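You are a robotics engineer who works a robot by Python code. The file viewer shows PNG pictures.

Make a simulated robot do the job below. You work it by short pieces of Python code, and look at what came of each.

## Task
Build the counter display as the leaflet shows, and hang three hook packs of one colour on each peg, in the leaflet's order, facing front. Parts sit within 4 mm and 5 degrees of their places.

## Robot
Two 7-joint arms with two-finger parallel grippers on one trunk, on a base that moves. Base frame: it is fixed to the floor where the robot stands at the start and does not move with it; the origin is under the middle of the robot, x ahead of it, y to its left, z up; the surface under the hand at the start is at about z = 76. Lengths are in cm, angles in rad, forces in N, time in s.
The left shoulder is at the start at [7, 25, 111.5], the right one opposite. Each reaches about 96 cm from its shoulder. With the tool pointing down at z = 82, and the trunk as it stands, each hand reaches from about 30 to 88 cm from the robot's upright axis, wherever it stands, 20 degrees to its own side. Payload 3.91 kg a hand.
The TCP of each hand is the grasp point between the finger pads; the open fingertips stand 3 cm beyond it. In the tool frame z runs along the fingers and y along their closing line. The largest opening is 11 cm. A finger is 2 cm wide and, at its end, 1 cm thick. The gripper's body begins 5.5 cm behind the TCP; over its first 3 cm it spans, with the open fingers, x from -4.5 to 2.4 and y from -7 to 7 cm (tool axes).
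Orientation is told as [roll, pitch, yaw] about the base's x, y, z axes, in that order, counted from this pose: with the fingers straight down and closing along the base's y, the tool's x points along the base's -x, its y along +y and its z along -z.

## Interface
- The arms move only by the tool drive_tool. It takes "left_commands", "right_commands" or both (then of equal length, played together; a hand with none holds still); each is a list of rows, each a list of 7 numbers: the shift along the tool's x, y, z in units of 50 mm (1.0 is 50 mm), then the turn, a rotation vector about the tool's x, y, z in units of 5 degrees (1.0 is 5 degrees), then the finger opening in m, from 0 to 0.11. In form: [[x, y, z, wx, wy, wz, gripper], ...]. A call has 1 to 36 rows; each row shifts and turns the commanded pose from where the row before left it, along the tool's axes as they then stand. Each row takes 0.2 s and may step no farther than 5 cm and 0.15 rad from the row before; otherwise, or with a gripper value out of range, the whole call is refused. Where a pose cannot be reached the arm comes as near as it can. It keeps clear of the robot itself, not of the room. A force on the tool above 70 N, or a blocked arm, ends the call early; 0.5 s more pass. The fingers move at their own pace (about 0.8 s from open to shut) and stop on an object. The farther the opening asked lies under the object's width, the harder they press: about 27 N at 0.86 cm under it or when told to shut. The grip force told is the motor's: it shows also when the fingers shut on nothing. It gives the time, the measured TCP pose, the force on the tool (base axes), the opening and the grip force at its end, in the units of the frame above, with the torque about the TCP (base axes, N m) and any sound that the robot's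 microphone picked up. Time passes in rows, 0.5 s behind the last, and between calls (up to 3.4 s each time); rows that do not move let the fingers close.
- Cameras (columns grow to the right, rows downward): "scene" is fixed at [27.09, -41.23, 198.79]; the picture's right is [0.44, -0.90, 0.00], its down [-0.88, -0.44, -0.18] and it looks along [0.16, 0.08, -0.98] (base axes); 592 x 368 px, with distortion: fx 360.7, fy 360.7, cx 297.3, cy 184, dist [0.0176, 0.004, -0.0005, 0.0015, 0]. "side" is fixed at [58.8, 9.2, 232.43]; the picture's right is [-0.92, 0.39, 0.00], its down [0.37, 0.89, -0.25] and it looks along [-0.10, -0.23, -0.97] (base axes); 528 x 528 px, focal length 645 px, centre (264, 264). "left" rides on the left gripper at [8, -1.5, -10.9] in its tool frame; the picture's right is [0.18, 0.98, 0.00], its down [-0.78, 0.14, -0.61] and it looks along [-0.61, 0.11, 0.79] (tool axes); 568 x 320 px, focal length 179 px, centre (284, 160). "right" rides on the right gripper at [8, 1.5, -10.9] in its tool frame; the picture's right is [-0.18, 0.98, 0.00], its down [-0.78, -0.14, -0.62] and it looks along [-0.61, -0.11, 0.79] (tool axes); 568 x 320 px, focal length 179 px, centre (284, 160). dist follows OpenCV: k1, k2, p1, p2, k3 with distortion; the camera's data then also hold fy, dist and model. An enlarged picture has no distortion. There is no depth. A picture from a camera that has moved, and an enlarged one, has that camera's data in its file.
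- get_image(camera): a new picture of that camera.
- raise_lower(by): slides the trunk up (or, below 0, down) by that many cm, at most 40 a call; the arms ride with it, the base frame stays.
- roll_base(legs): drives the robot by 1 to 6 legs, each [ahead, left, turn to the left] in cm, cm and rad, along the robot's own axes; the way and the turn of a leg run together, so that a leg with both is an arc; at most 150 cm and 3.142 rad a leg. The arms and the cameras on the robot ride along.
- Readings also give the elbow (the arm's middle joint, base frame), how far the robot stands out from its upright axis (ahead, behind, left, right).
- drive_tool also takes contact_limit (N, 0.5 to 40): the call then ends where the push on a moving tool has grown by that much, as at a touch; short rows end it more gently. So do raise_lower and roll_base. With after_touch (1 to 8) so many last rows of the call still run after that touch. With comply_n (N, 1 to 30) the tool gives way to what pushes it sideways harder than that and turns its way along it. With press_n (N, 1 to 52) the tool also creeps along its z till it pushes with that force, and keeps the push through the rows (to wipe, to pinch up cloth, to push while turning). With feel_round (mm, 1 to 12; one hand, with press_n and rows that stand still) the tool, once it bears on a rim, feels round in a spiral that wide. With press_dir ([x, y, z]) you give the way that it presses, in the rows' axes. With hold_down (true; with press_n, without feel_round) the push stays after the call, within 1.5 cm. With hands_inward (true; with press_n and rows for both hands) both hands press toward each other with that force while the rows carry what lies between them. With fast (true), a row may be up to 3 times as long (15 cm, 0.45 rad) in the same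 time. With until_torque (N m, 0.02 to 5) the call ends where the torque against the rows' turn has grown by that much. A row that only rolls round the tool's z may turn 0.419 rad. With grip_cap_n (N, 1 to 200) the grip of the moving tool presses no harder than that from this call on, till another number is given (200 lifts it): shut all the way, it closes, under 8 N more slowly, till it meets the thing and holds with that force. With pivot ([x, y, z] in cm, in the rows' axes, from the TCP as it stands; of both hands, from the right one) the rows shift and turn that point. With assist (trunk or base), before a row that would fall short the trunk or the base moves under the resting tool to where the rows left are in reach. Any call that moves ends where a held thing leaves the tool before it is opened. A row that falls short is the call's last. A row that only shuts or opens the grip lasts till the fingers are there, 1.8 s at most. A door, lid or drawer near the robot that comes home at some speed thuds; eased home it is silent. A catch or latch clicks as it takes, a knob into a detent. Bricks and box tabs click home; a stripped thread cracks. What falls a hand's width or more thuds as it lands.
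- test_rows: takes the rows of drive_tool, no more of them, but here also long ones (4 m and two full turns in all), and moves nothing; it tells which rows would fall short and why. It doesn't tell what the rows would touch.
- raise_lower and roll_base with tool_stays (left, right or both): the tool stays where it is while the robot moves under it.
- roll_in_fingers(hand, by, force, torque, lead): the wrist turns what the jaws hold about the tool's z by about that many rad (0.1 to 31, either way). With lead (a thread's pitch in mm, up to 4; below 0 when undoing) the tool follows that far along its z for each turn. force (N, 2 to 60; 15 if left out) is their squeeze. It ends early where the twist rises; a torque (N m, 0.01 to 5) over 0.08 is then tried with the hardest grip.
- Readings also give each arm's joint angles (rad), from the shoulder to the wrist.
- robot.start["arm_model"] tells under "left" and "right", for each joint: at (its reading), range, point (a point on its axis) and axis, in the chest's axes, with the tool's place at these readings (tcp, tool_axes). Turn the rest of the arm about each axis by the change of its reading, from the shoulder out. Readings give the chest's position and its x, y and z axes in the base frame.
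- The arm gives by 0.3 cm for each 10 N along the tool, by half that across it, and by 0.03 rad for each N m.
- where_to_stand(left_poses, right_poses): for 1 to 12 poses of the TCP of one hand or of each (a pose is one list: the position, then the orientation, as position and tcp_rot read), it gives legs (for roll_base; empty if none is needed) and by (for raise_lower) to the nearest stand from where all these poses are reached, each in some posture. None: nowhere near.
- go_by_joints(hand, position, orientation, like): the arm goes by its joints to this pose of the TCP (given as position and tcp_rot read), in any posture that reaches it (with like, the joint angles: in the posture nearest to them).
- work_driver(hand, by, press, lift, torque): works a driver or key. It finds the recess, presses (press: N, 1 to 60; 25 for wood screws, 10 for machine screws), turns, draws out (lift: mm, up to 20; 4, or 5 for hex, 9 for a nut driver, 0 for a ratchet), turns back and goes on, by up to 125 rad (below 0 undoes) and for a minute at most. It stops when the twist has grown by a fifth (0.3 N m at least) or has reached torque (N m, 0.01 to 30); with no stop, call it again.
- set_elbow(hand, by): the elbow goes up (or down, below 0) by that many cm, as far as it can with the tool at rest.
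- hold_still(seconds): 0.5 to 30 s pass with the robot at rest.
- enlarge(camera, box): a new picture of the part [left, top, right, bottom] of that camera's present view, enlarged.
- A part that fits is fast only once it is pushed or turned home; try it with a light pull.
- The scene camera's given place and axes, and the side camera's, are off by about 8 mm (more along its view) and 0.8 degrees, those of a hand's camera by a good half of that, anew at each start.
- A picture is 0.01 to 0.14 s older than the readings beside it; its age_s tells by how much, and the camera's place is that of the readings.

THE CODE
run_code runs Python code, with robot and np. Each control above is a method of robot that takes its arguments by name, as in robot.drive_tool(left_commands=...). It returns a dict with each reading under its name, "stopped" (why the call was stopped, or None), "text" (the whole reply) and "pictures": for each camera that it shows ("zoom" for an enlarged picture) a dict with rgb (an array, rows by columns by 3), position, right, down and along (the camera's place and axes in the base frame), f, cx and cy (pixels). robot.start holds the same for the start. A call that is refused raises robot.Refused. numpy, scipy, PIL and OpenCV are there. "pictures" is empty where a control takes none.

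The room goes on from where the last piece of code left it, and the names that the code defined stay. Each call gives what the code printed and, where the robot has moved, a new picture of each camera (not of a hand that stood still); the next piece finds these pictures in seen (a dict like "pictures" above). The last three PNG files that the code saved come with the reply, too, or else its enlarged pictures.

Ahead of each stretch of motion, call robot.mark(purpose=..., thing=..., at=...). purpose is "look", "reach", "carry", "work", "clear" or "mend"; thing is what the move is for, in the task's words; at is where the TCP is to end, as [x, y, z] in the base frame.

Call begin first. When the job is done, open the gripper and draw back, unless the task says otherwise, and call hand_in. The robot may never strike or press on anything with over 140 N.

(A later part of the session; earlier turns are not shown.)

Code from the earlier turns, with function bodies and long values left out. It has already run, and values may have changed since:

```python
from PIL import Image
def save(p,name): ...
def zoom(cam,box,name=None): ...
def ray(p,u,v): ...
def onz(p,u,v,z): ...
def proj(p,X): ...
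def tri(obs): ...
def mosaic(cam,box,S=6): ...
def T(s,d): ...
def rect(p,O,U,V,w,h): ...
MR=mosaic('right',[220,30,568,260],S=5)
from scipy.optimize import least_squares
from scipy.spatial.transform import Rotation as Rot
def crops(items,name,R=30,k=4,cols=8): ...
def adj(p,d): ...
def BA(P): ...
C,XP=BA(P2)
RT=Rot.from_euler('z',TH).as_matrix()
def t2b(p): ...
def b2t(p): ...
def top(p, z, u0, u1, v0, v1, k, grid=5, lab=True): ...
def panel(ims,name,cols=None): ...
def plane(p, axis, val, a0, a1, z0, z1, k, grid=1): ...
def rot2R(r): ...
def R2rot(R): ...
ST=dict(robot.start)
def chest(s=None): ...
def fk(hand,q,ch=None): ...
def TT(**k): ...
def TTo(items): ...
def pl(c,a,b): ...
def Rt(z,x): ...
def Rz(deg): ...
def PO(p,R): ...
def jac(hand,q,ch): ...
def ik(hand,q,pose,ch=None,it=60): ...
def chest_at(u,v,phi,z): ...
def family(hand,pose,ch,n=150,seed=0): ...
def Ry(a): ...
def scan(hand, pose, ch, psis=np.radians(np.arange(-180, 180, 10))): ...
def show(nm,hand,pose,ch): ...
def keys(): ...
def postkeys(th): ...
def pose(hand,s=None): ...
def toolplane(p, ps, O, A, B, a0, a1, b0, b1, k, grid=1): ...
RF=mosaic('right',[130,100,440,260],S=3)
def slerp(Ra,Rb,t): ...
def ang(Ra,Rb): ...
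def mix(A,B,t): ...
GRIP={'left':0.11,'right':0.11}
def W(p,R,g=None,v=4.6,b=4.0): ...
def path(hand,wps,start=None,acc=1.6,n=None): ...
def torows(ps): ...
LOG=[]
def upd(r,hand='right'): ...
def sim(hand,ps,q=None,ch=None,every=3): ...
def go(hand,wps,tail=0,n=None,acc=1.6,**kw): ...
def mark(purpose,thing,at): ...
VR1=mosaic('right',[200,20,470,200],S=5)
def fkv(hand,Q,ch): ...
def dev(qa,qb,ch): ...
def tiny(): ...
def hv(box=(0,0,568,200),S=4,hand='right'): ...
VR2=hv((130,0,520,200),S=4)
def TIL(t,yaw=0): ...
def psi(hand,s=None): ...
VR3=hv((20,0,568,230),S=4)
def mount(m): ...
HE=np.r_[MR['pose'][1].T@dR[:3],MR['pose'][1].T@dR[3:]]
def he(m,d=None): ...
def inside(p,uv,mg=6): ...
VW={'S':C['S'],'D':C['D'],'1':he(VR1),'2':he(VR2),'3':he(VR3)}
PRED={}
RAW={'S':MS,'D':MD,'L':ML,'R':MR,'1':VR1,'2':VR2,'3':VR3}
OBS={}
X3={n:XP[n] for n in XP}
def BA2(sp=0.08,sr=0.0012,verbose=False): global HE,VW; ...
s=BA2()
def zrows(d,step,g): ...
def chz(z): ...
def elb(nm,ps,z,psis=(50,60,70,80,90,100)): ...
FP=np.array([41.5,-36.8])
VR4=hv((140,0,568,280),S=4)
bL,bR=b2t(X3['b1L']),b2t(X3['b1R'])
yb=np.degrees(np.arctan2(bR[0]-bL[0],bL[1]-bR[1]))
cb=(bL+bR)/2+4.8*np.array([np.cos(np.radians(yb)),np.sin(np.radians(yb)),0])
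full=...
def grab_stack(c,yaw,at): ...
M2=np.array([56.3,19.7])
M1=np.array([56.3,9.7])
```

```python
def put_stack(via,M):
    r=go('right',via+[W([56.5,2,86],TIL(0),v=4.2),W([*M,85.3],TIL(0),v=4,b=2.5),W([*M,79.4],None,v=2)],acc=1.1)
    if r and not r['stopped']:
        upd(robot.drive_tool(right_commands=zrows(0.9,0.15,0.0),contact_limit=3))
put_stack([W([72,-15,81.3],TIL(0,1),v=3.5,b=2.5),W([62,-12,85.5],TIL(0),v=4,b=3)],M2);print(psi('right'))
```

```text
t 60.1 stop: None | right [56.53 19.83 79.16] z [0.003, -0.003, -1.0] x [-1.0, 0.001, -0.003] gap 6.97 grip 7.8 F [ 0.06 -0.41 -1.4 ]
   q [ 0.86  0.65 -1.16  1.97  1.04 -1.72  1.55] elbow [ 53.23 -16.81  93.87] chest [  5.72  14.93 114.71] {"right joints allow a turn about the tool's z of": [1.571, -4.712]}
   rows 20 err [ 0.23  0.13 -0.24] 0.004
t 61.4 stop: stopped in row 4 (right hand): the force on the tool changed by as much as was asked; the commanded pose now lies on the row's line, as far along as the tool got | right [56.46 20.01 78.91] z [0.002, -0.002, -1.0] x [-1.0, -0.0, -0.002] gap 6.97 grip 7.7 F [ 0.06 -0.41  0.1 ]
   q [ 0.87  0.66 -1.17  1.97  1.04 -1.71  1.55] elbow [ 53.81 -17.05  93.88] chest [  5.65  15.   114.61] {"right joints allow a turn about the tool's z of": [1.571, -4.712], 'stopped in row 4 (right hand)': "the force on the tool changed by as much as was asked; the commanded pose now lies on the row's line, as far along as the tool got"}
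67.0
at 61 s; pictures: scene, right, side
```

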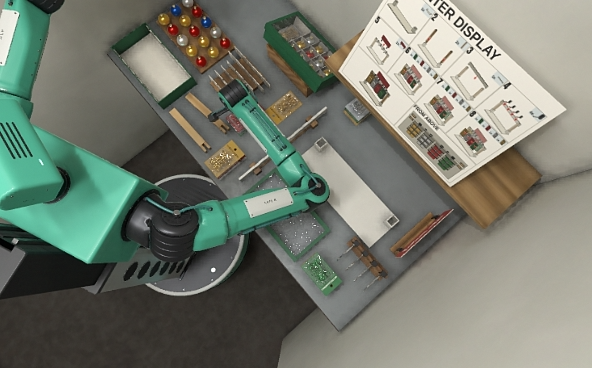

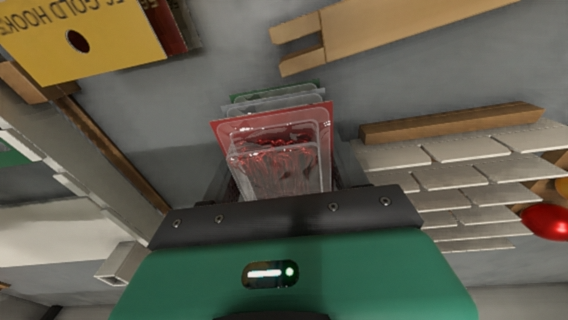

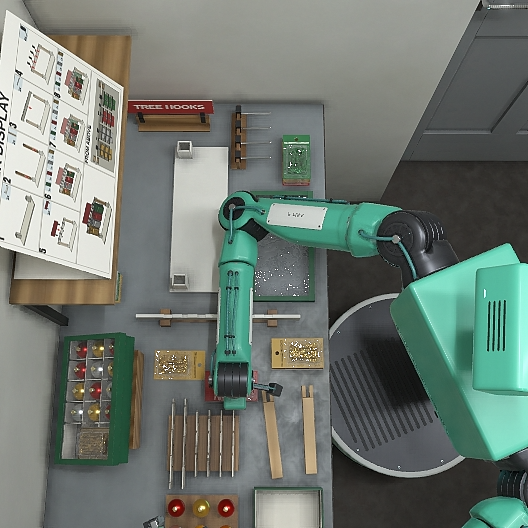

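```python
VR5=hv((0,0,568,230),S=4)
v5=he(VR5)
D5=mosaic('side',[190,370,278,440]);D5=adj(D5,s.x[6:12])
def fx(cam,box,S=6):
    m=mosaic(cam,list(box),S=S);return adj(m,CAL[cam])
CAL={'scene':s.x[0:6].copy(),'side':s.x[6:12].copy()}
panel([top(v5,80.6,53,62,21,30,50,1),top(C['D'],80.6,53,62,21,30,50,1),top(C['S'],80.6,53,62,21,30,50,1),top(D5,80.6,53,62,21,30,50,1)],'a.png',4)
Image.fromarray(VR5['rgb'][300:800,1150:1800]).save('b.png')
```

```text
at 61 s; pictures: a.png, b.png
```

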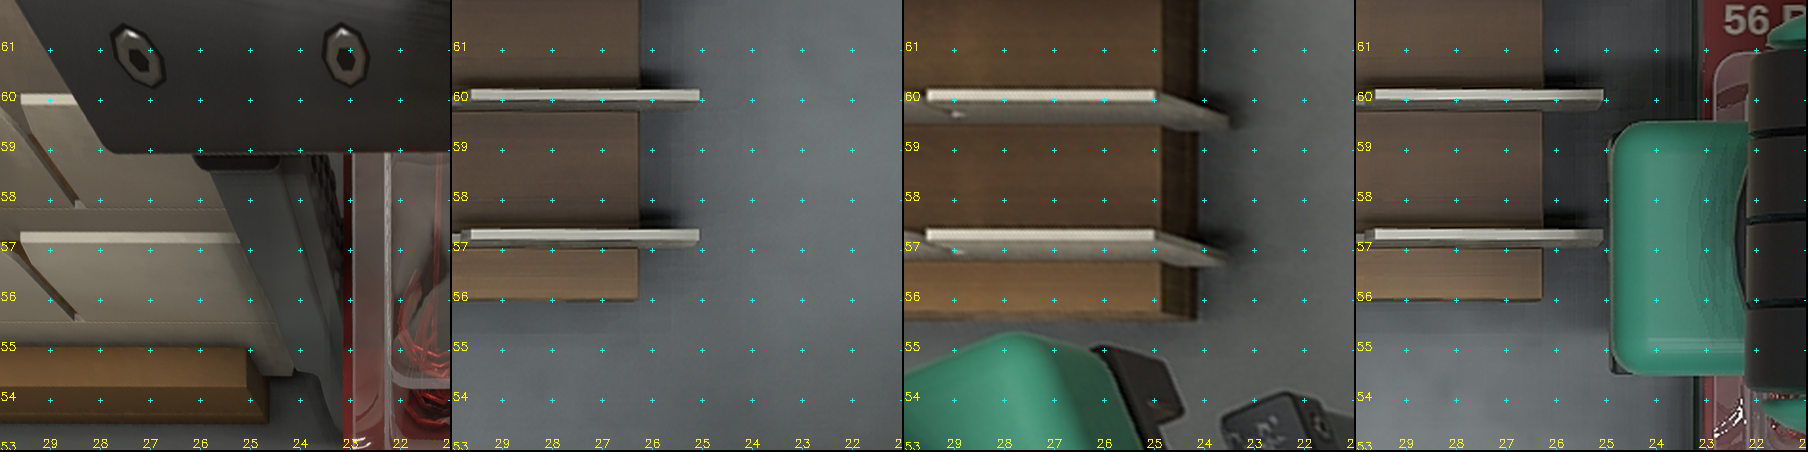

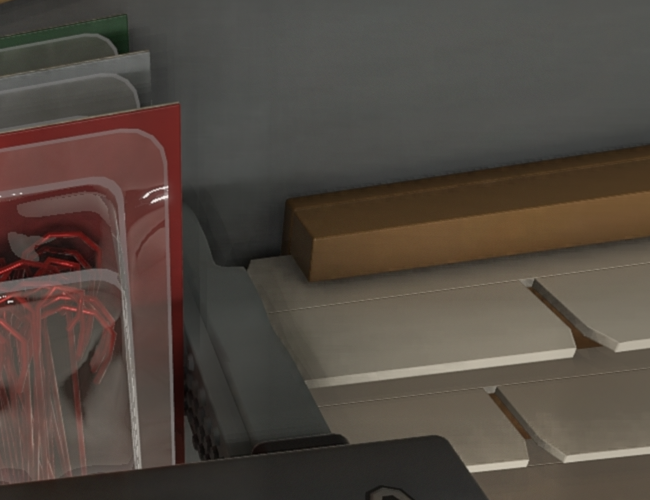

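```python
mark('clear','second stack of hook packs',[*M2,87])
upd(robot.drive_tool(right_commands=[[0,-0.01,0,0,0,0,0.0745]]));GRIP['right']=0.0745
p=b2t(pose('right')[0]);ca=np.array([90.55,-4.55])
go('right',[W([56.45,19.8,87.5],None,v=3,b=1.0),W([60,8,88.5],TIL(5),0.085)][:1]+[W([60,6,89],TIL(8),0.085),W([72,-9.5,86.5],TIL(25),0.085),W([79,-5,81.2],TIL(12,-0.5),0.085,v=3.5)]) if mark('reach','left-hand stack of hook packs',[*ca,79]) is None else 0
print(psi('right'))
v=hv((142,60,426,220),S=2)
panel([top(he(v),z,82,92,-10,1,40,1) for z in(76.0,80.66)],'a.png')
```

```text
t 61.9 stop: None | right [56.46 19.96 78.93] z [0.001, -0.002, -1.0] x [-1.0, -0.0, -0.001] gap 7.52 grip 0.1 F [0.63 0.05 0.6 ]
   q [ 0.87  0.66 -1.17  1.97  1.04 -1.71  1.55] elbow [ 53.7  -16.78  94.13] chest [  5.65  15.02 114.61] {"right joints allow a turn about the tool's z of": [1.571, -4.712]}
t 65.2 stop: None | right [78.9  -5.16 81.42] z [0.21, -0.003, -0.978] x [-0.978, 0.011, -0.21] gap 8.5 grip 0.1 F [-0.52 -0.32  0.4 ]
   q [ 0.92  1.12 -1.09  1.66  1.12 -1.35  0.91] elbow [ 49.39 -32.19 104.1 ] chest [  5.74  14.95 114.86] {"right joints allow a turn about the tool's z of": [2.094, -3.84]}
   rows 14 err [-0.1  -0.16  0.22] 0.004
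84.0
at 65 s; pictures: scene, right, side, a.png
```

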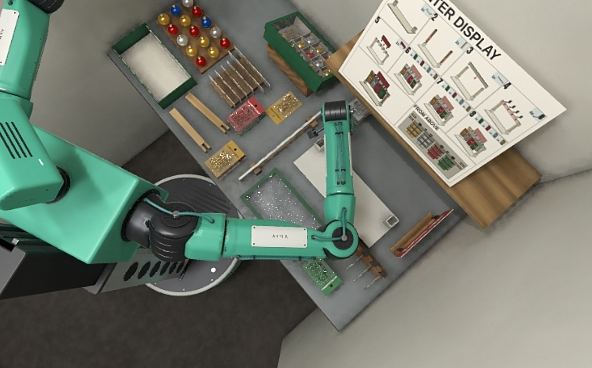

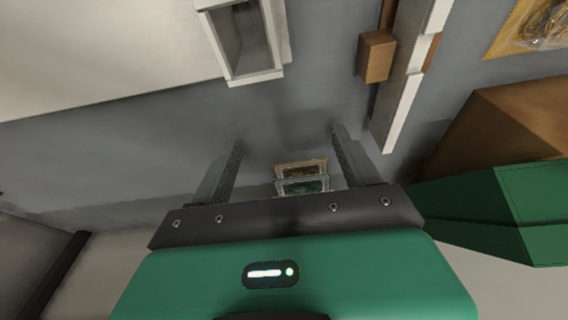

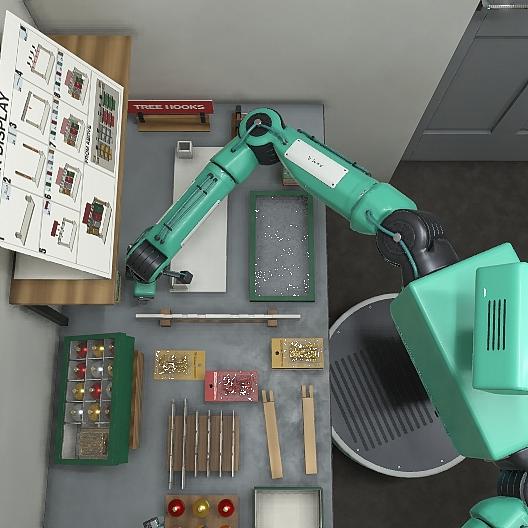

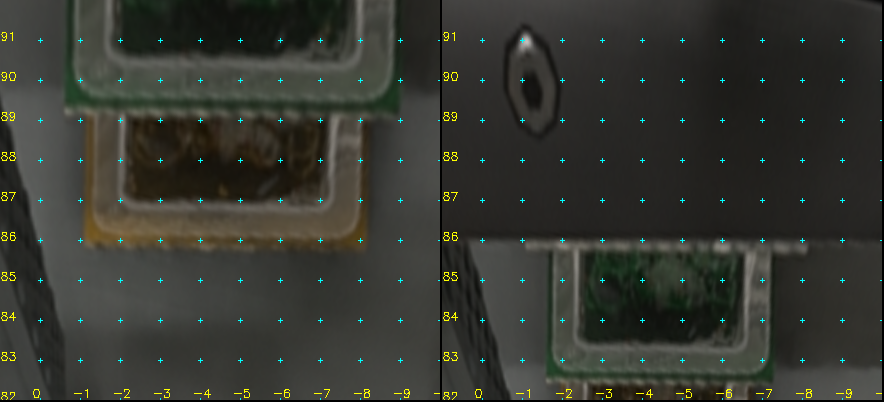

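```python
upd(robot.set_elbow(hand='right',by=-7))
ca=np.array([90.6,-4.6])
grab_stack(ca,-0.5,[*M1,79]);print(psi('right'))
```

```text
t 66.3 stop: None | right [78.91 -5.18 81.44] z [0.212, -0.001, -0.977] x [-0.977, 0.011, -0.212] gap 8.5 grip 0.1 F [ 0.05 -0.63  1.2 ]
   q [ 0.64  1.   -0.65  1.66  0.97 -1.52  0.81] elbow [ 47.55 -30.39  97.74] chest [  5.73  14.86 114.52] {}
t 68.0 stop: None | right [90.72 -4.62 79.1 ] z [-0.009, -0.003, -1.0] x [-1.0, 0.009, 0.009] gap 8.5 grip 0.1 F [ 0.35  0.47 -0.1 ]
   q [ 0.98  0.69 -0.73  0.91  0.96 -1.61  0.42] elbow [ 55.67 -17.75  98.03] chest [  5.82  15.01 114.52] {"right joints allow a turn about the tool's z of": [3.142, -3.491]}
   rows 6 err [ 0.12 -0.02 -0.3 ] 0.009
t 69.3 stop: stopped in row 4 (right hand): the force on the tool changed by as much as was asked; the commanded pose now lies on the row's line, as far along as the tool got | right [90.84 -4.49 79.01] z [-0.004, 0.001, -1.0] x [-1.0, 0.007, 0.004] gap 8.51 grip 0.1 F [-0.21  0.24  0.4 ]
   q [ 0.98  0.69 -0.73  0.91  0.96 -1.61  0.41] elbow [ 55.78 -17.72  98.45] chest [  5.8   15.   114.52] {"right joints allow a turn about the tool's z of": [3.142, -3.491], 'stopped in row 4 (right hand)': "the force on the tool changed by as much as was asked; the commanded pose now lies on the row's line, as far along as the tool got"}
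t 72.3 stop: None | right [90.81 -4.45 79.01] z [0.003, -0.001, -1.0] x [-1.0, 0.008, -0.003] gap 6.99 grip 8.3 F [-0.02  1.62  4.2 ]
   q [ 0.98  0.69 -0.73  0.92  0.96 -1.6   0.42] elbow [ 55.78 -17.72  98.45] chest [  5.77  15.02 114.53] {'left_mean force': [-0.1, -0.19, -0.15], 'right_mean force': [0.33, 0.25, 3.73], "right joints allow a turn about the tool's z of": [3.142, -3.491]}
t 73.3 stop: None | right [90.69 -4.62 80.91] z [0.001, -0.001, -1.0] x [-1.0, 0.008, -0.001] gap 6.99 grip 7.6 F [ 0.28  0.12 -1.1 ]
   q [ 0.99  0.71 -0.72  0.94  0.96 -1.64  0.43] elbow [ 55.68 -18.37  98.7 ] chest [  5.83  14.98 114.52] {"right joints allow a turn about the tool's z of": [3.142, -3.491]}
   rows 3 err [-0.12 -0.17 -0.3 ] 0.002
57.00000000000001
at 73 s; pictures: scene, right, side, a.png
```

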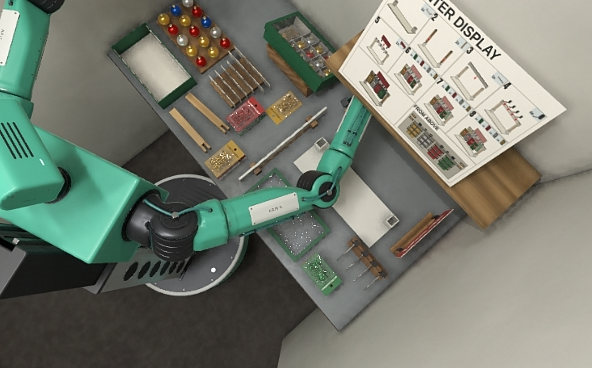

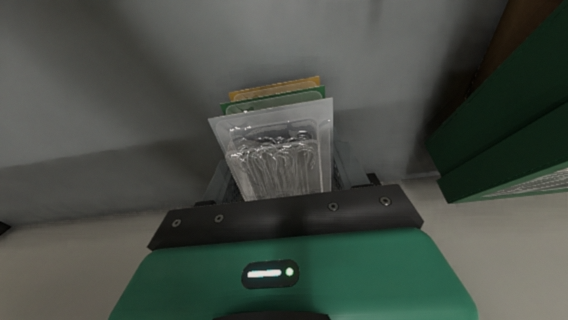

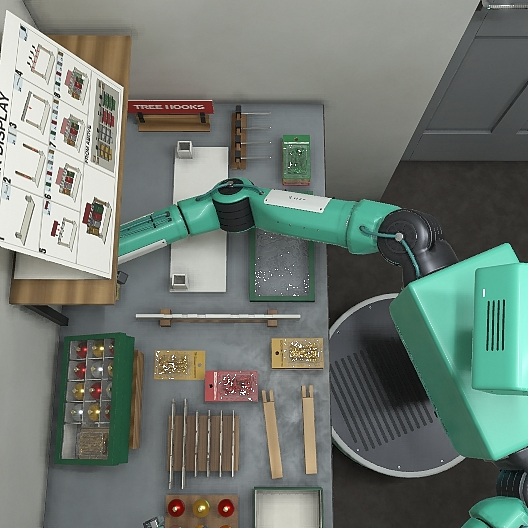

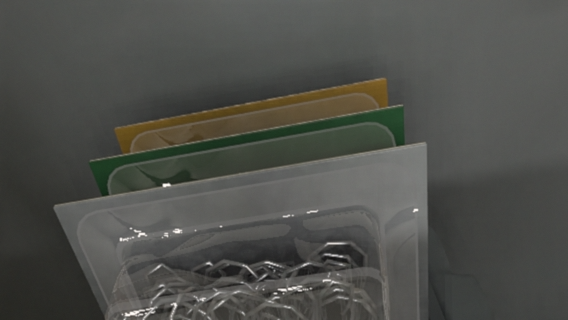

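```python
M1=np.array([56.2,10.1])
put_stack([W([81,-14.5,81.2],TIL(0),v=3.5,b=3),W([72,-15,81.3],TIL(0),v=3.5,b=2.5),W([62,-12,85.5],TIL(0),v=4,b=3)],M1);print(psi('right'))
```

```text
t 77.5 stop: None | right [56.3  10.18 79.38] z [-0.003, 0.002, -1.0] x [-1.0, 0.001, 0.003] gap 6.99 grip 7.8 F [ 0.13 -0.05 -1.3 ]
   q [ 0.67  0.87 -0.96  2.12  1.04 -1.72  1.43] elbow [ 48.86 -25.98  94.21] chest [  5.78  14.99 114.71] {"right joints allow a turn about the tool's z of": [1.745, -4.538]}
   rows 19 err [ 0.1   0.08 -0.02] 0.004
t 79.2 stop: stopped in row 6 (right hand): the force on the tool changed by as much as was asked; the commanded pose now lies on the row's line, as far along as the tool got | right [56.22 10.17 79.04] z [-0.003, 0.001, -1.0] x [-1.0, 0.001, 0.003] gap 6.99 grip 7.9 F [0.45 1.27 0.9 ]
   q [ 0.67  0.87 -0.97  2.12  1.03 -1.71  1.43] elbow [ 48.9  -26.23  93.97] chest [  5.78  15.   114.7 ] {"right joints allow a turn about the tool's z of": [1.745, -4.538], 'stopped in row 6 (right hand)': "the force on the tool changed by as much as was asked; the commanded pose now lies on the row's line, as far along as the tool got"}
68.0
at 79 s; pictures: scene, right, side
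```

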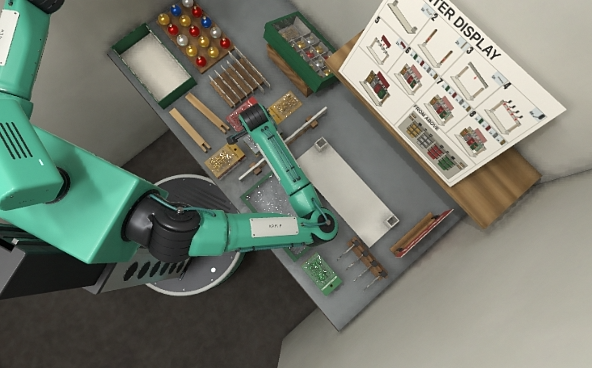

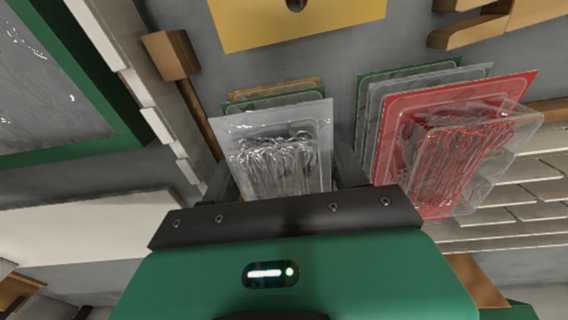

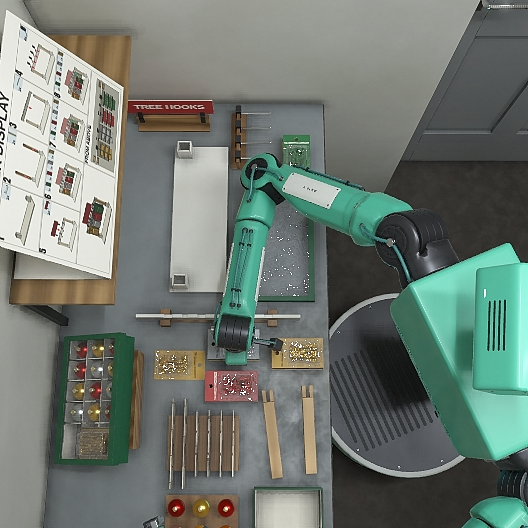

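```python
VR6=hv((0,0,568,200),S=4)
RAW.update({'4':VR4,'5':VR5,'6':VR6})
for c in '456': VW[c]=he(RAW[c])
F4={'lidFR':(37.85,-29.65,78.15),'lidBR':(53.8,-29.65,78.15),'tip4':(48.5,-38.25,80.0),'rn1':(48.25,3.45,80.62),'rn2':(50.25,3.45,80.62),'rn3':(52.55,3.45,80.62),'dv1':(57.2,29.6,80.6),'p1a':(50.75,20.4,77.9),'p1b':(48.2,20.15,77.9)}
X3.update({n:t2b(x) for n,x in F4.items()})
want={'lidFR':'SR14','lidBR':'R146','tip4':'R14','hN':'4','rn1':'DLR56','rn2':'DLR56','rn3':'DLR56','dv1':'SD56','p1a':'DL56','p1b':'DL56','dH':'56','dTR':'56','dTL':'56','lidBL':'6','bFL':'56','ls1':'5','ls2':'5','ls3':'5'}
items=[]
for n,cs in want.items():
    for c in cs:
        uv=proj(VW[c],X3[n])
        if inside(VW[c],uv): items.append((n+' '+c,VW[c],uv));PRED[n,c]=uv
crops(items,'c.png',R=20,k=4,cols=11)
```

```text
at 79 s; pictures: c.png
```

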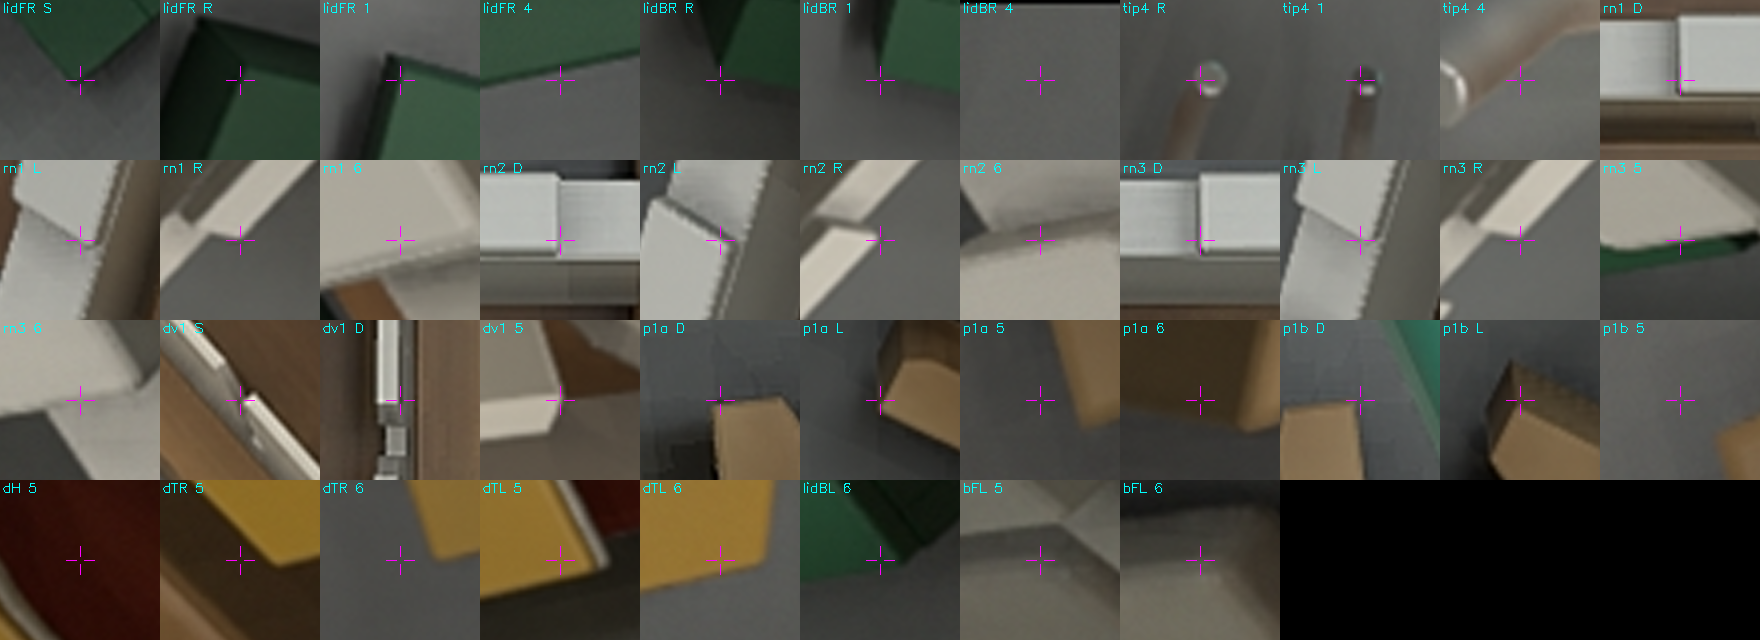

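```python
for k,o in {'lidFR R':(1,-12),'lidFR 1':(1,-8),'lidBR 1':(-4,2),'tip4 R':(10,-2),'tip4 1':(7,2),'rn1 D':(0,14),'rn1 L':(12,5),'rn1 R':(2,-2),'rn2 D':(-2,12),'rn2 L':(10,2),'rn2 R':(0,-6),'rn3 D':(0,12),'rn3 L':(12,0),'rn3 R':(0,-2),
 'rn1 6':(72,-2),'rn3 6':(57,-12),'rn3 5':(72,-10),'dv1 S':(3,2),'dv1 D':(-4,2),'dv1 5':(-2,-2),'dTR 5':(37,7),'dTR 6':(35,2),'dTL 5':(35,9),'dTL 6':(43,2),'lidBL 6':(20,0)}.items():
    n,c=k.split();OBS[n,c]=PRED[n,c]+np.array(o)/4
OBS['lidFR','4']=np.array([220.,273]);OBS['lidBR','4']=np.array([1389.,36]);OBS['tip4','4']=np.array([933.,683]);OBS['hN','4']=np.array([1589.,1028])
del OBS['dv1','5']
MN=np.mean([mount(m)[0] for m in(MR,VR1,VR2,VR3,VR4,VR5,VR6)],0);MRm=Rot.from_matrix([mount(m)[1] for m in(MR,VR1,VR2,VR3,VR4,VR5,VR6)]).mean().as_matrix()
print(MN,np.round(MRm.T,4).tolist());print([np.round(mount(m)[0],2).tolist() for m in(VR4,VR5,VR6)])
MN=np.array([8.,1.5,-10.9])
def fuse(m):
    # tool pose from both readings
    Rc=np.column_stack([m['right'],m['down'],m['along']])@MRm.T;Rc=Rot.from_matrix(Rc).as_matrix()
    R=slerp(m['pose'][1],Rc,0.5);return (m['pose'][0]+m['position']-R@MN)/2,R
def camat(m,ps,d):
    q=dict(m);Rm=ps[1]@Rot.from_rotvec(d[3:]).as_matrix()@MRm
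    q['position']=ps[0]+ps[1]@(MN+d[:3]);q['right'],q['down'],q['along']=Rm.T;return q
def shiftpose(ps,b):
    Rb=Rz(np.degrees(b[2]));c=t2b([5,15,0]);return Rb@(ps[0]-c)+c+[b[0],b[1],0],Rb@ps[1]
GRP={'R':0,'1':1,'2':1,'3':1}
def BA3(sp=0.07,sr=0.001,sb=0.3,fing=None):
    global HE,VW,BO,XS
    names=sorted({n for n,c in OBS if sum(1 for m,_ in OBS if m==n)>1});hc=[c for c in RAW if c not in 'SDL'];nb=30+6*len(hc)
    FU={c:fuse(RAW[c]) for c in hc}
    def cams(x):
        Cc={c:adj(RAW[c],x[6*i:6*i+6]) for i,c in enumerate('SDL')}
        for i,c in enumerate(hc):
            g=GRP.get(c,2);ps=FU[c] if g==2 else shiftpose(FU[c],x[24+3*g:27+3*g]);d=x[30+6*i:36+6*i]
            Cc[c]=camat(RAW[c],(ps[0]+d[:3],Rot.from_rotvec(d[3:]).as_matrix()@ps[1]),x[18:24])
        return Cc
    by={c:[(names.index(n),OBS[n,cc]) for n,cc in OBS if cc==c and n in names] for c in RAW}
    def res(x):
        Cc=cams(x);X=x[nb:].reshape(-1,3);r=[]
        for c,l in by.items():
            if l: r.append((proj(Cc[c],X[[i for i,_ in l]])-np.array([u for _,u in l])).ravel()/(0.8 if c in 'SDLR12' else 1.6))
        r.append(x[:30]/np.array([.6]*3+[.009]*3+[.6]*3+[.009]*3+[.33]*3+[.005]*3+[.33]*3+[.005]*3+[sb,sb,sb/100]*2))
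        r.append(x[30:nb]/np.tile([sp]*3+[sr]*3,len(hc)))
        zz=lambda ns:np.array([X[names.index(n),2] for n in ns if n in names])
        for g in(['gA','gB','gC','gD','gH','c1L','c1R','b1L','b1R'],['dTL','dTR','dBL','dBR','dH','c3L','c3R','b3L','b3R'],['rs1','rs2','rs3','rs4','ls1','ls2','ls3','ls4']):
            z=zz(g);r.append((z-z.mean())/0.04)
        if fing: r.append(fing(x[18:24]))
        return np.concatenate(r)
    s=least_squares(res,np.r_[np.zeros(nb),np.ravel([X3[n] for n in names])],loss='soft_l1',f_scale=2,x_scale='jac',max_nfev=40)
    x=s.x;HE=x[18:24];VW=cams(x);XS=x
    for n,X in zip(names,x[nb:].reshape(-1,3)): X3[n]=X
    print('cost',s.cost,'HE',HE*[1,1,1,100,100,100],'base',x[24:30]*[1,1,100,1,1,100]);print(np.array2string(x[30:nb].reshape(-1,6)*[1,1,1,100,100,100],precision=2))
    for (n,c),uv in OBS.items():
        if n in names:
            e=proj(VW[c],X3[n])-uv
            if np.abs(e).max()>2: print(n,c,e,end=';')
    print();print({n:np.round(b2t(X3[n]),2).tolist() for n in ['gA','dTL','rs1','rs3','ls1','ls3','c1L','hT','tip4','rn1']})
BA3(sb=0.003);BA3()
```

```text
[  7.94   1.41 -11.02] [[-0.1784, 0.984, 0.0], [-0.7755, -0.1406, -0.6156], [-0.6057, -0.1099, 0.7881]]
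[[7.92, 1.54, -11.08], [7.82, 1.28, -11.1], [7.87, 1.43, -11.01]]
cost 578.1971730157466 HE [ 0.46  0.45 -0.29  0.35 -0.17 -0.17] base [ 0.  0.  0. -0. -0. -0.]
[[ 0.33  0.13 -0.   -0.36  0.17  0.04]
 [-0.21 -0.08 -0.06  0.01  0.18  0.1 ]
 [ 0.02 -0.01 -0.26  0.05 -0.19 -0.07]
 [-0.04 -0.02 -0.08  0.02 -0.03 -0.05]
 [-0.04 -0.06  5.32 -3.8  -0.12  0.08]
 [ 0.01 -0.02  0.06 -0.02  0.01 -0.01]
 [ 0.03  0.05  0.01 -0.02 -0.   -0.01]]
hN 2 [-0.67 -3.57];lidFR R [5.44 1.12];lidFR 1 [-6.55 -9.7 ];lidBR 1 [ 9.22 11.  ];tip4 R [ 0.81 23.58];tip4 1 [-12.1    0.58];tip4 4 [-74.39  -1.03];hN 4 [23.96  2.34];
{'gA': [64.65, 18.45, 76.24], 'dTL': [48.53, 16.22, 80.88], 'rs1': [68.88, -38.55, 81.57], 'rs3': [72.33, -41.45, 81.56], 'ls1': [69.05, -3.55, 81.56], 'ls3': [72.48, -6.41, 81.57], 'c1L': [84.09, -29.73, 76.21], 'hT': [84.97, -48.65, 89.32], 'tip4': [47.16, -38.09, 85.62], 'rn1': [48.31, 4.26, 80.79]}
cost 652.3517434026003 HE [ 0.15  0.09 -0.11  0.05  0.1  -0.1 ] base [ 0.13  0.1   0.29 -0.08  0.1   0.01]
[[ 0.06  0.03 -0.06 -0.25  0.19 -0.01]
 [-0.17 -0.08 -0.01 -0.05  0.06  0.14]
 [ 0.05  0.09 -0.42  0.1  -0.16 -0.16]
 [-0.06  0.18 -0.02 -0.03 -0.   -0.01]
 [ 0.23  0.03  4.14 -3.37 -0.21  0.09]
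 [-0.09  0.03  0.11 -0.03  0.02 -0.01]
 [-0.03  0.21  0.08 -0.02  0.   -0.  ]]
hN D [-1.78  3.81];hN 1 [ 0.56 -3.64];hN 2 [ -2.94 -18.8 ];lidFR R [6.59 0.97];lidFR 1 [-5.77 -7.79];lidBR 1 [4.19 2.65];tip4 R [ 0.52 19.56];tip4 1 [-10.61   1.08];tip4 4 [-34.84   6.4 ];hN 4 [91.52 44.  ];
{'gA': [64.76, 18.25, 76.17], 'dTL': [48.69, 15.97, 80.85], 'rs1': [69.0, -38.62, 81.51], 'rs3': [72.43, -41.5, 81.5], 'ls1': [69.17, -3.69, 81.52], 'ls3': [72.59, -6.54, 81.52], 'c1L': [84.17, -29.8, 76.14], 'hT': [85.13, -48.7, 89.18], 'tip4': [47.6, -38.1, 84.65], 'rn1': [48.47, 4.07, 80.68]}
at 79 s; pictures: none, as the robot has not moved
```

```python
for n in('lidFR','lidBR','tip4','hN'): print(n,PRED.get((n,'4')),OBS[n,'4'])
print(VR4['rgb'].shape,VR4['cx'],VR4['cy'],VR4['f'],b2t(VR4['position']),b2t(VR4['pose'][0]))
crops([(n,VR4,OBS[n,'4']) for n in('lidFR','lidBR','tip4','hN')]+[(n,VR4,PRED[n,'4']) for n in('lidFR','lidBR','tip4')],'c.png',R=100,k=1,cols=7)
```

```text
lidFR [250.17 270.47] [220. 273.]
lidBR [1433.48   18.66] [1389.   36.]
tip4 [957.19 680.34] [933. 683.]
hN None [1589. 1028.]
(1120, 1712, 3) 576.0 640.0 717.6 [ 43.2  -28.84  90.06] [ 41.61 -36.77  78.99]
at 79 s; pictures: c.png
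```

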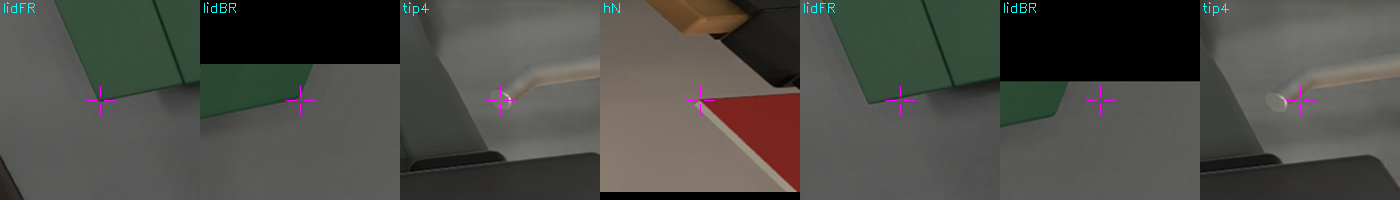

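```python
del OBS['hN','4']
for n in X3:
    o=[(VW[c] if c in 'SD' else None,uv) for (m,c),uv in OBS.items() if m==n and c in 'SD']
X3.update({n:t2b(x) for n,x in F4.items()})
BA3(sb=0.003);BA3()
```

```text
cost 29.125243647115692 HE [ 0.67  0.15 -0.14  0.4   0.27 -0.21] base [ 0.  0.  0. -0.  0. -0.]
[[ 0.13  0.   -0.01 -0.05 -0.04 -0.06]
 [-0.07  0.03  0.02  0.02  0.07  0.05]
 [-0.04  0.03  0.01  0.   -0.02  0.  ]
 [-0.01 -0.04 -0.01 -0.    0.01  0.01]
 [ 0.07  0.   -0.01 -0.   -0.01  0.02]
 [-0.02 -0.03  0.02 -0.    0.   -0.01]
 [-0.01 -0.   -0.04 -0.01 -0.01  0.  ]]

{'gA': [64.36, 18.08, 76.0], 'dTL': [48.26, 15.85, 80.64], 'rs1': [68.7, -38.86, 81.46], 'rs3': [72.15, -41.75, 81.44], 'ls1': [68.8, -3.89, 81.43], 'ls3': [72.23, -6.74, 81.44], 'c1L': [83.9, -30.05, 75.99], 'hT': [84.85, -48.93, 89.12], 'tip4': [48.25, -37.92, 80.07], 'rn1': [48.04, 3.85, 80.54]}
cost 26.20335240384682 HE [ 0.68  0.12 -0.06  0.39  0.3  -0.19] base [ 0.19  0.06 -0.03 -0.09  0.06 -0.  ]
[[ 0.01  0.   -0.02 -0.04  0.   -0.02]
 [-0.    0.02  0.    0.02  0.03  0.03]
 [-0.03  0.03 -0.01  0.   -0.02 -0.  ]
 [ 0.03 -0.05 -0.   -0.   -0.   -0.  ]
 [ 0.05  0.01  0.    0.   -0.01  0.02]
 [-0.03 -0.04  0.03 -0.    0.01 -0.01]
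 [-0.01  0.   -0.03 -0.01 -0.01 -0.  ]]

{'gA': [64.33, 18.05, 75.94], 'dTL': [48.24, 15.83, 80.58], 'rs1': [68.64, -38.85, 81.4], 'rs3': [72.07, -41.74, 81.39], 'ls1': [68.75, -3.91, 81.38], 'ls3': [72.18, -6.76, 81.38], 'c1L': [83.82, -30.05, 75.94], 'hT': [84.77, -48.92, 89.06], 'tip4': [48.2, -37.9, 80.03], 'rn1': [48.02, 3.84, 80.48]}
at 79 s; pictures: none, as the robot has not moved
```

```python
BA3(sb=0.003)
C.update({c:VW[c] for c in 'SDLR'});CAL={'scene':XS[0:6].copy(),'side':XS[6:12].copy()}
ID=(np.zeros(3),np.eye(3))
def tcam(m): return camat(m,ID,HE)
def wcam(m): return camat(m,fuse(m),HE)
ZT=75.95
t=tcam(RF)
a=[toolplane(t,ID,[0,5.5,0],[1,0,0],[0,0,1],-2,2,1,4,80),toolplane(t,ID,[0,-5.5,0],[1,0,0],[0,0,1],-2,2,1,4,80)]
panel(a,'a.png')
Dp=fx('side',(250,375,338,485))
panel([top(p,77.95,36,53,17.5,42,36,1) for p in(Dp,C['L'])],'b.png')
```

```text
cost 29.12524364701044 HE [ 0.67  0.15 -0.14  0.4   0.27 -0.21] base [ 0.  0.  0. -0.  0. -0.]
[[ 0.13  0.   -0.01 -0.05 -0.04 -0.06]
 [-0.07  0.03  0.02  0.02  0.07  0.05]
 [-0.04  0.03  0.01  0.   -0.02  0.  ]
 [-0.01 -0.04 -0.01 -0.    0.01  0.01]
 [ 0.07  0.   -0.01 -0.   -0.01  0.02]
 [-0.02 -0.03  0.02 -0.    0.   -0.01]
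 [-0.01 -0.   -0.04 -0.01 -0.01  0.  ]]

{'gA': [64.36, 18.08, 76.0], 'dTL': [48.26, 15.85, 80.64], 'rs1': [68.7, -38.86, 81.46], 'rs3': [72.15, -41.75, 81.44], 'ls1': [68.8, -3.89, 81.43], 'ls3': [72.23, -6.74, 81.44], 'c1L': [83.9, -30.05, 75.99], 'hT': [84.85, -48.93, 89.12], 'tip4': [48.25, -37.92, 80.07], 'rn1': [48.04, 3.85, 80.54]}
at 79 s; pictures: a.png, b.png
```

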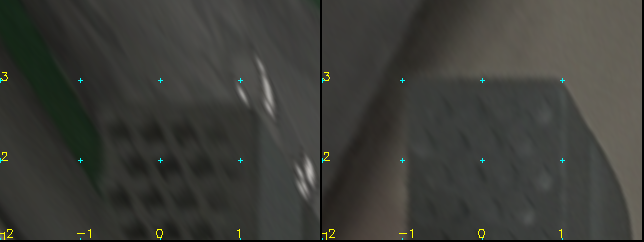

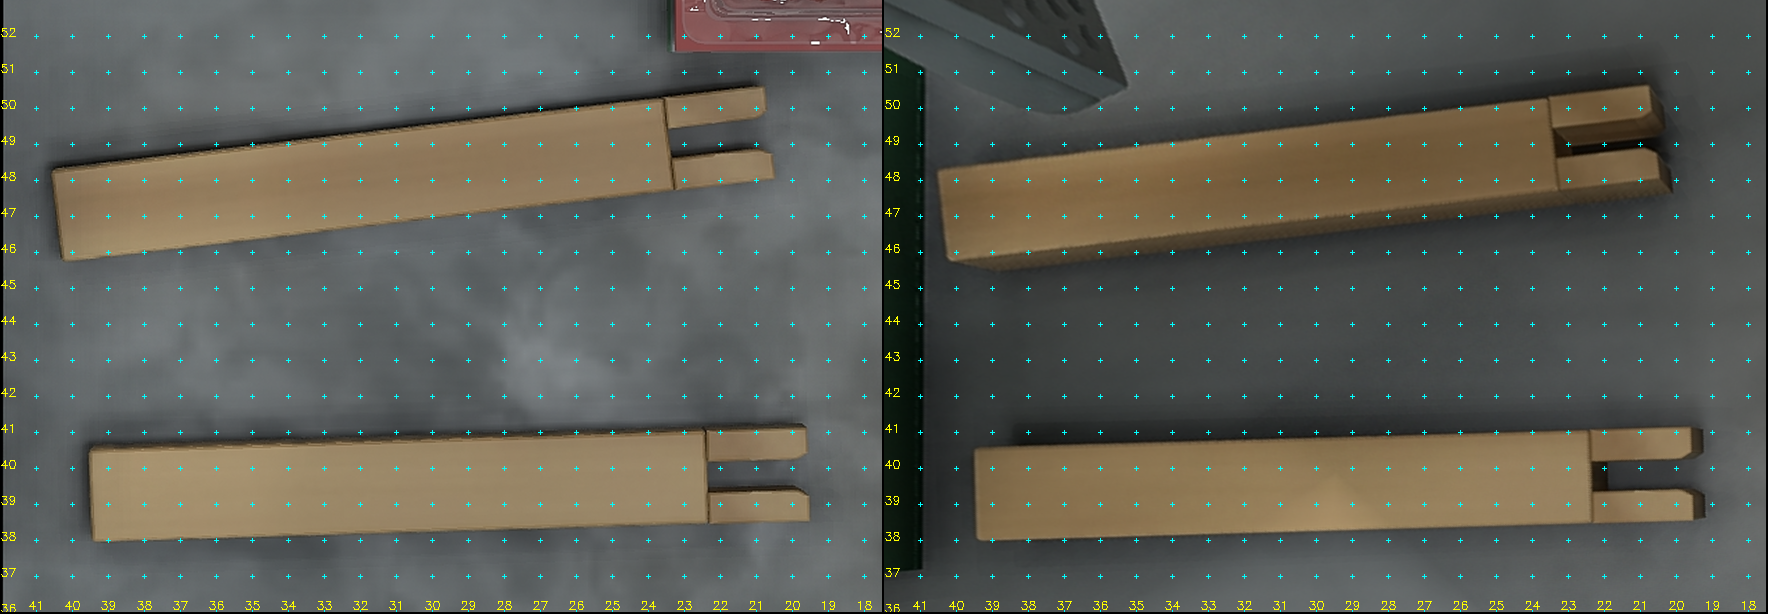

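```python
mark('clear','third stack of hook packs',[*M1,93])
upd(robot.drive_tool(right_commands=[[0,0,0,0,0,0,0.077]]));GRIP['right']=0.077
upd(robot.raise_lower(by=15))
th=np.radians(12);s_,c_=np.sin(th),np.cos(th)
POST={1:(np.array([49.33,20.65]),6.65),2:(np.array([39.85,19.59]),1.73)};PL=19.86
def postpick(i):
    e,yw=POST[i];d=np.array([-np.sin(np.radians(yw)),np.cos(np.radians(yw)),0]);R=Rz(yw)@Rt([0,s_,-c_],[0,-1,0])
    tip=np.r_[e,76.33]+8.15*d;tcp=tip-3*(RT.T@R)[:,2]
    foot=np.r_[e,76.95]+PL*d
    return tcp,R,foot,d
RS=np.array([70.42,-40.30]);LS=np.array([70.51,-5.32])
RRS=Rt([0,-c_,-s_],[0,0,1]);RLS=Rt([0,c_,-s_],[0,0,1])
tcp,R,foot,d=postpick(1);fo=(RT.T@R).T@(foot-tcp);print(tcp,fo)
def at_foot(f,R,fo): return np.array(f,float)-(RT.T@R)@fo
for nm,ps in [('pick',PO(tcp,R)),('RS hi',PO(at_foot([*RS,82.5],RRS,fo),RRS)),('RS',PO(at_foot([*RS,76.9],RRS,fo),RRS)),('LS hi',PO(at_foot([*LS,82.5],RLS,fo),RLS)),('LS',PO(at_foot([*LS,76.9],RLS,fo),RLS))]:
    show(nm,'right',ps,chest());elb(nm,ps,chest()[0][2],(20,35,50,65,80))
def longrows(wps,hand='right'):
    K=[(*pose(hand),GRIP[hand])]+[(w['p'],w['R'],0.05) for w in wps];return torows(K)
print(robot.test_rows(right_commands=longrows([W(tcp+[0,0,8],R),W(tcp,R),W(tcp+[0,0,12],R),W([52,0,98],slerp(R,RRS,0.5)),W(at_foot([*RS,83],RRS,fo),RRS),W(at_foot([*RS,76.9],RRS,fo),RRS)]))['text'])
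```

```text
t 79.9 stop: None | right [56.19 10.17 79.04] z [-0.003, 0.001, -1.0] x [-1.0, 0.001, 0.003] gap 7.66 grip 0.1 F [-0.48 -0.42 -0.1 ]
   q [ 0.67  0.87 -0.97  2.12  1.03 -1.71  1.43] elbow [ 48.9  -26.23  93.97] chest [  5.77  15.   114.71] {'left_mean force': [0.1, 0.2, 0.13], 'right_mean force': [0.26, -0.01, 0.22], "right joints allow a turn about the tool's z of": [1.745, -4.538]}
t 82.3 stop: None | right [56.19 10.19 93.96] z [-0.005, 0.002, -1.0] x [-1.0, 0.001, 0.005] gap 7.66 grip 0.1 F [-0.04  0.09  0.  ]
   q [ 0.67  0.87 -0.97  2.12  1.03 -1.71  1.43] elbow [ 48.68 -25.92 109.23] chest [  5.86  15.07 129.49] {}
[48.46 28.13 79.26] [-11.58   0.     4.83]
pick d=51 | A- -20..130(q7 -1.1..0.6) | A+ 20..40(q7 2.6..2.8),90..130(q7 -2.9..-2.5)
pick 129.49 20:[32, -8, 91] m0.38 35:[39, -11, 94] m0.47 50:[45, -13, 98] m0.60 65:[50, -13, 103] m0.72 80:[55, -11, 108] m0.72
RS hi d=59 | A- -130..-110(q7 -0.3..-0.6),-80..59(q7 -1.4..-1.4),119..130(q7 -0.7..-0.6) | A+ -130..59(q7 2.8..1.7),119..130(q7 2.5..2.6)
RS hi 129.49 20:[34, -18, 93] m0.42 35:[34, -24, 96] m0.27 50:[35, -29, 100] m0.15 65:[36, -33, 104] m0.06 80:[39, -36, 110] m0.01
RS d=62 | A- -130..-110(q7 -0.3..-0.6),-80..140(q7 -1.2..-0.4) | A+ -130..59(q7 2.8..1.8),110..140(q7 2.4..2.7)
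RS 129.49 20:[33, -17, 93] m0.48 35:[34, -22, 95] m0.34 50:[35, -27, 98] m0.22 65:[37, -31, 103] m0.13 80:[39, -34, 107] m0.08
LS hi d=61 | A- 10..90(q7 1.7..1.2),130..130(q7 0.7..0.7) | A+ 10..130(q7 -1.4..-2.4)
LS hi 129.49 20:[34, -20, 94] m0.24 35:[34, -25, 97] m0.41 50:[34, -30, 100] m0.57 65:[35, -34, 105] m0.56 80:[37, -37, 110] m0.32
LS d=64 | A- 10..90(q7 1.6..1.2),140..140(q7 0.6..0.6) | A+ 10..140(q7 -1.6..-2.6)
LS 129.49 20:[34, -19, 94] m0.25 35:[34, -24, 96] m0.40 50:[34, -28, 99] m0.55 65:[35, -32, 103] m0.57 80:[37, -35, 107] m0.33
every row is in reach
at 82 s; pictures: scene, right, left, side
```

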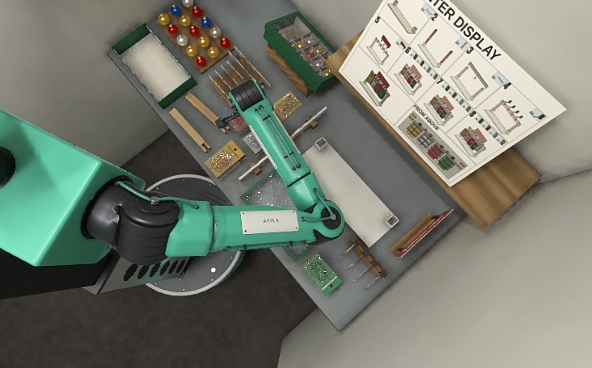

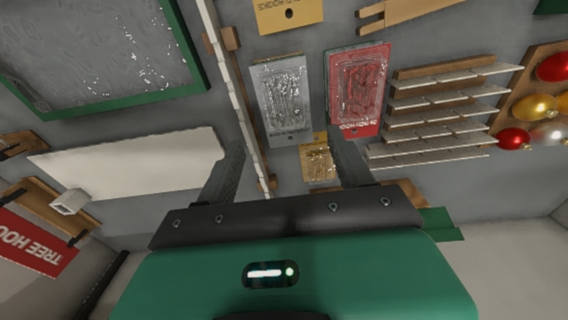

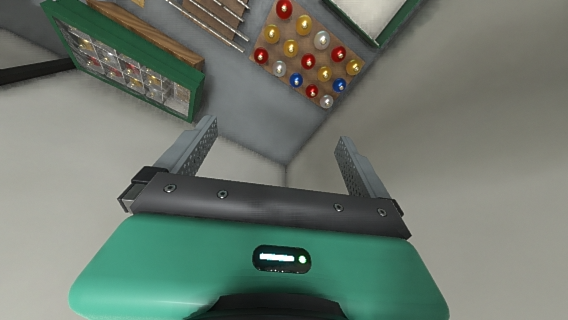

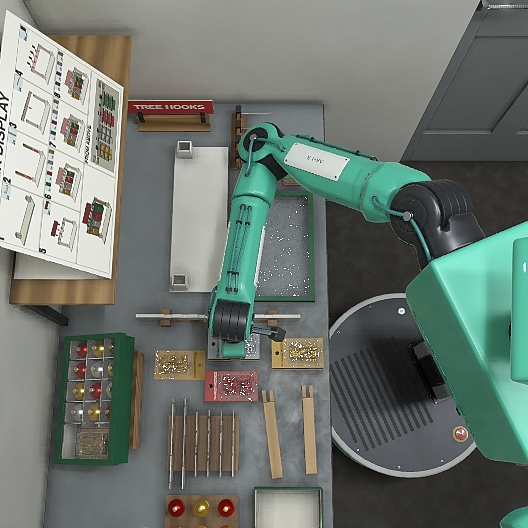

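```python
FUS={}
_pose=pose
def pose(hand,s=None):
    if s is None and hand in FUS: return FUS[hand]
    return _pose(hand,s)
def upd(r,hand='right',quiet=False):
    for k,v in r.items():
        if k!='pictures': ST[k]=v
    LOG.append({k:v for k,v in r.items() if k!='pictures'})
    m=dict(r['pictures'].get('right') or robot.get_image(camera='right')['pictures']['right']);m['pose']=_pose('right');FUS['right']=fuse(m)
    p,R=pose(hand);Rr=RT.T@R
    if not quiet:
        print('t',r.get('t'),'stop:',(r.get('stopped') or '')[:70],'|',b2t(p),'z',np.round(Rr[:,2],3).tolist(),'x',np.round(Rr[:,0],3).tolist(),'gap',ST[hand+'_finger_gap'],'grip',ST[hand+'_grip_force'],'F',b2t(r.get(hand+'_mean force',ST[hand+'_contact_force'])))
        print('   q',np.array(ST[hand+'_joint angles']),'el',b2t(ST[hand+'_elbow']),'psi',int(psi(hand)),{k:v for k,v in r.items() if k not in robot.start and not any(w in k for w in('mean force','allow a turn','stopped in'))})
    return r
def hv(box=(0,0,568,200),S=4,hand='right'):
    m=mosaic(hand,list(box),S=S);m['pose']=_pose(hand);return m
th=np.radians(17);s_,c_=np.sin(th),np.cos(th)
def postpick(i):
    e,yw=POST[i];d=np.array([-np.sin(np.radians(yw)),np.cos(np.radians(yw)),0]);R=Rz(yw)@Rt([0,s_,-c_],[0,-1,0])
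    tip=np.r_[e,76.4]+8.5*d;tcp=tip-3*(RT.T@R)[:,2]
    return tcp,R,np.r_[e,76.95]+PL*d,d
RRS=Rt([0,-c_,-s_],[0,0,1]);RLS=Rt([0,c_,-s_],[0,0,1])
tcp,R,foot,d=postpick(1)
mark('reach','first post',tcp)
go('right',[W(tcp+[0.5,-1.5,8],R,0.045,b=3),W(tcp,R,0.045,v=2.5)])
```

```text
t 86.6 stop:  | [48.69 28.07 79.22] z [-0.034, 0.288, -0.957] x [0.113, -0.95, -0.29] gap 4.76 grip 0.0 F [ 0.84 -0.19  0.2 ]
   q [ 0.71  0.54 -1.4   1.81  0.81 -1.17 -0.05] el [ 49.98 -14.19 103.34] psi 66 {}
   rows 17 err [ 0.24 -0.15 -0.05] 0.003
at 87 s; pictures: scene, right, side
```

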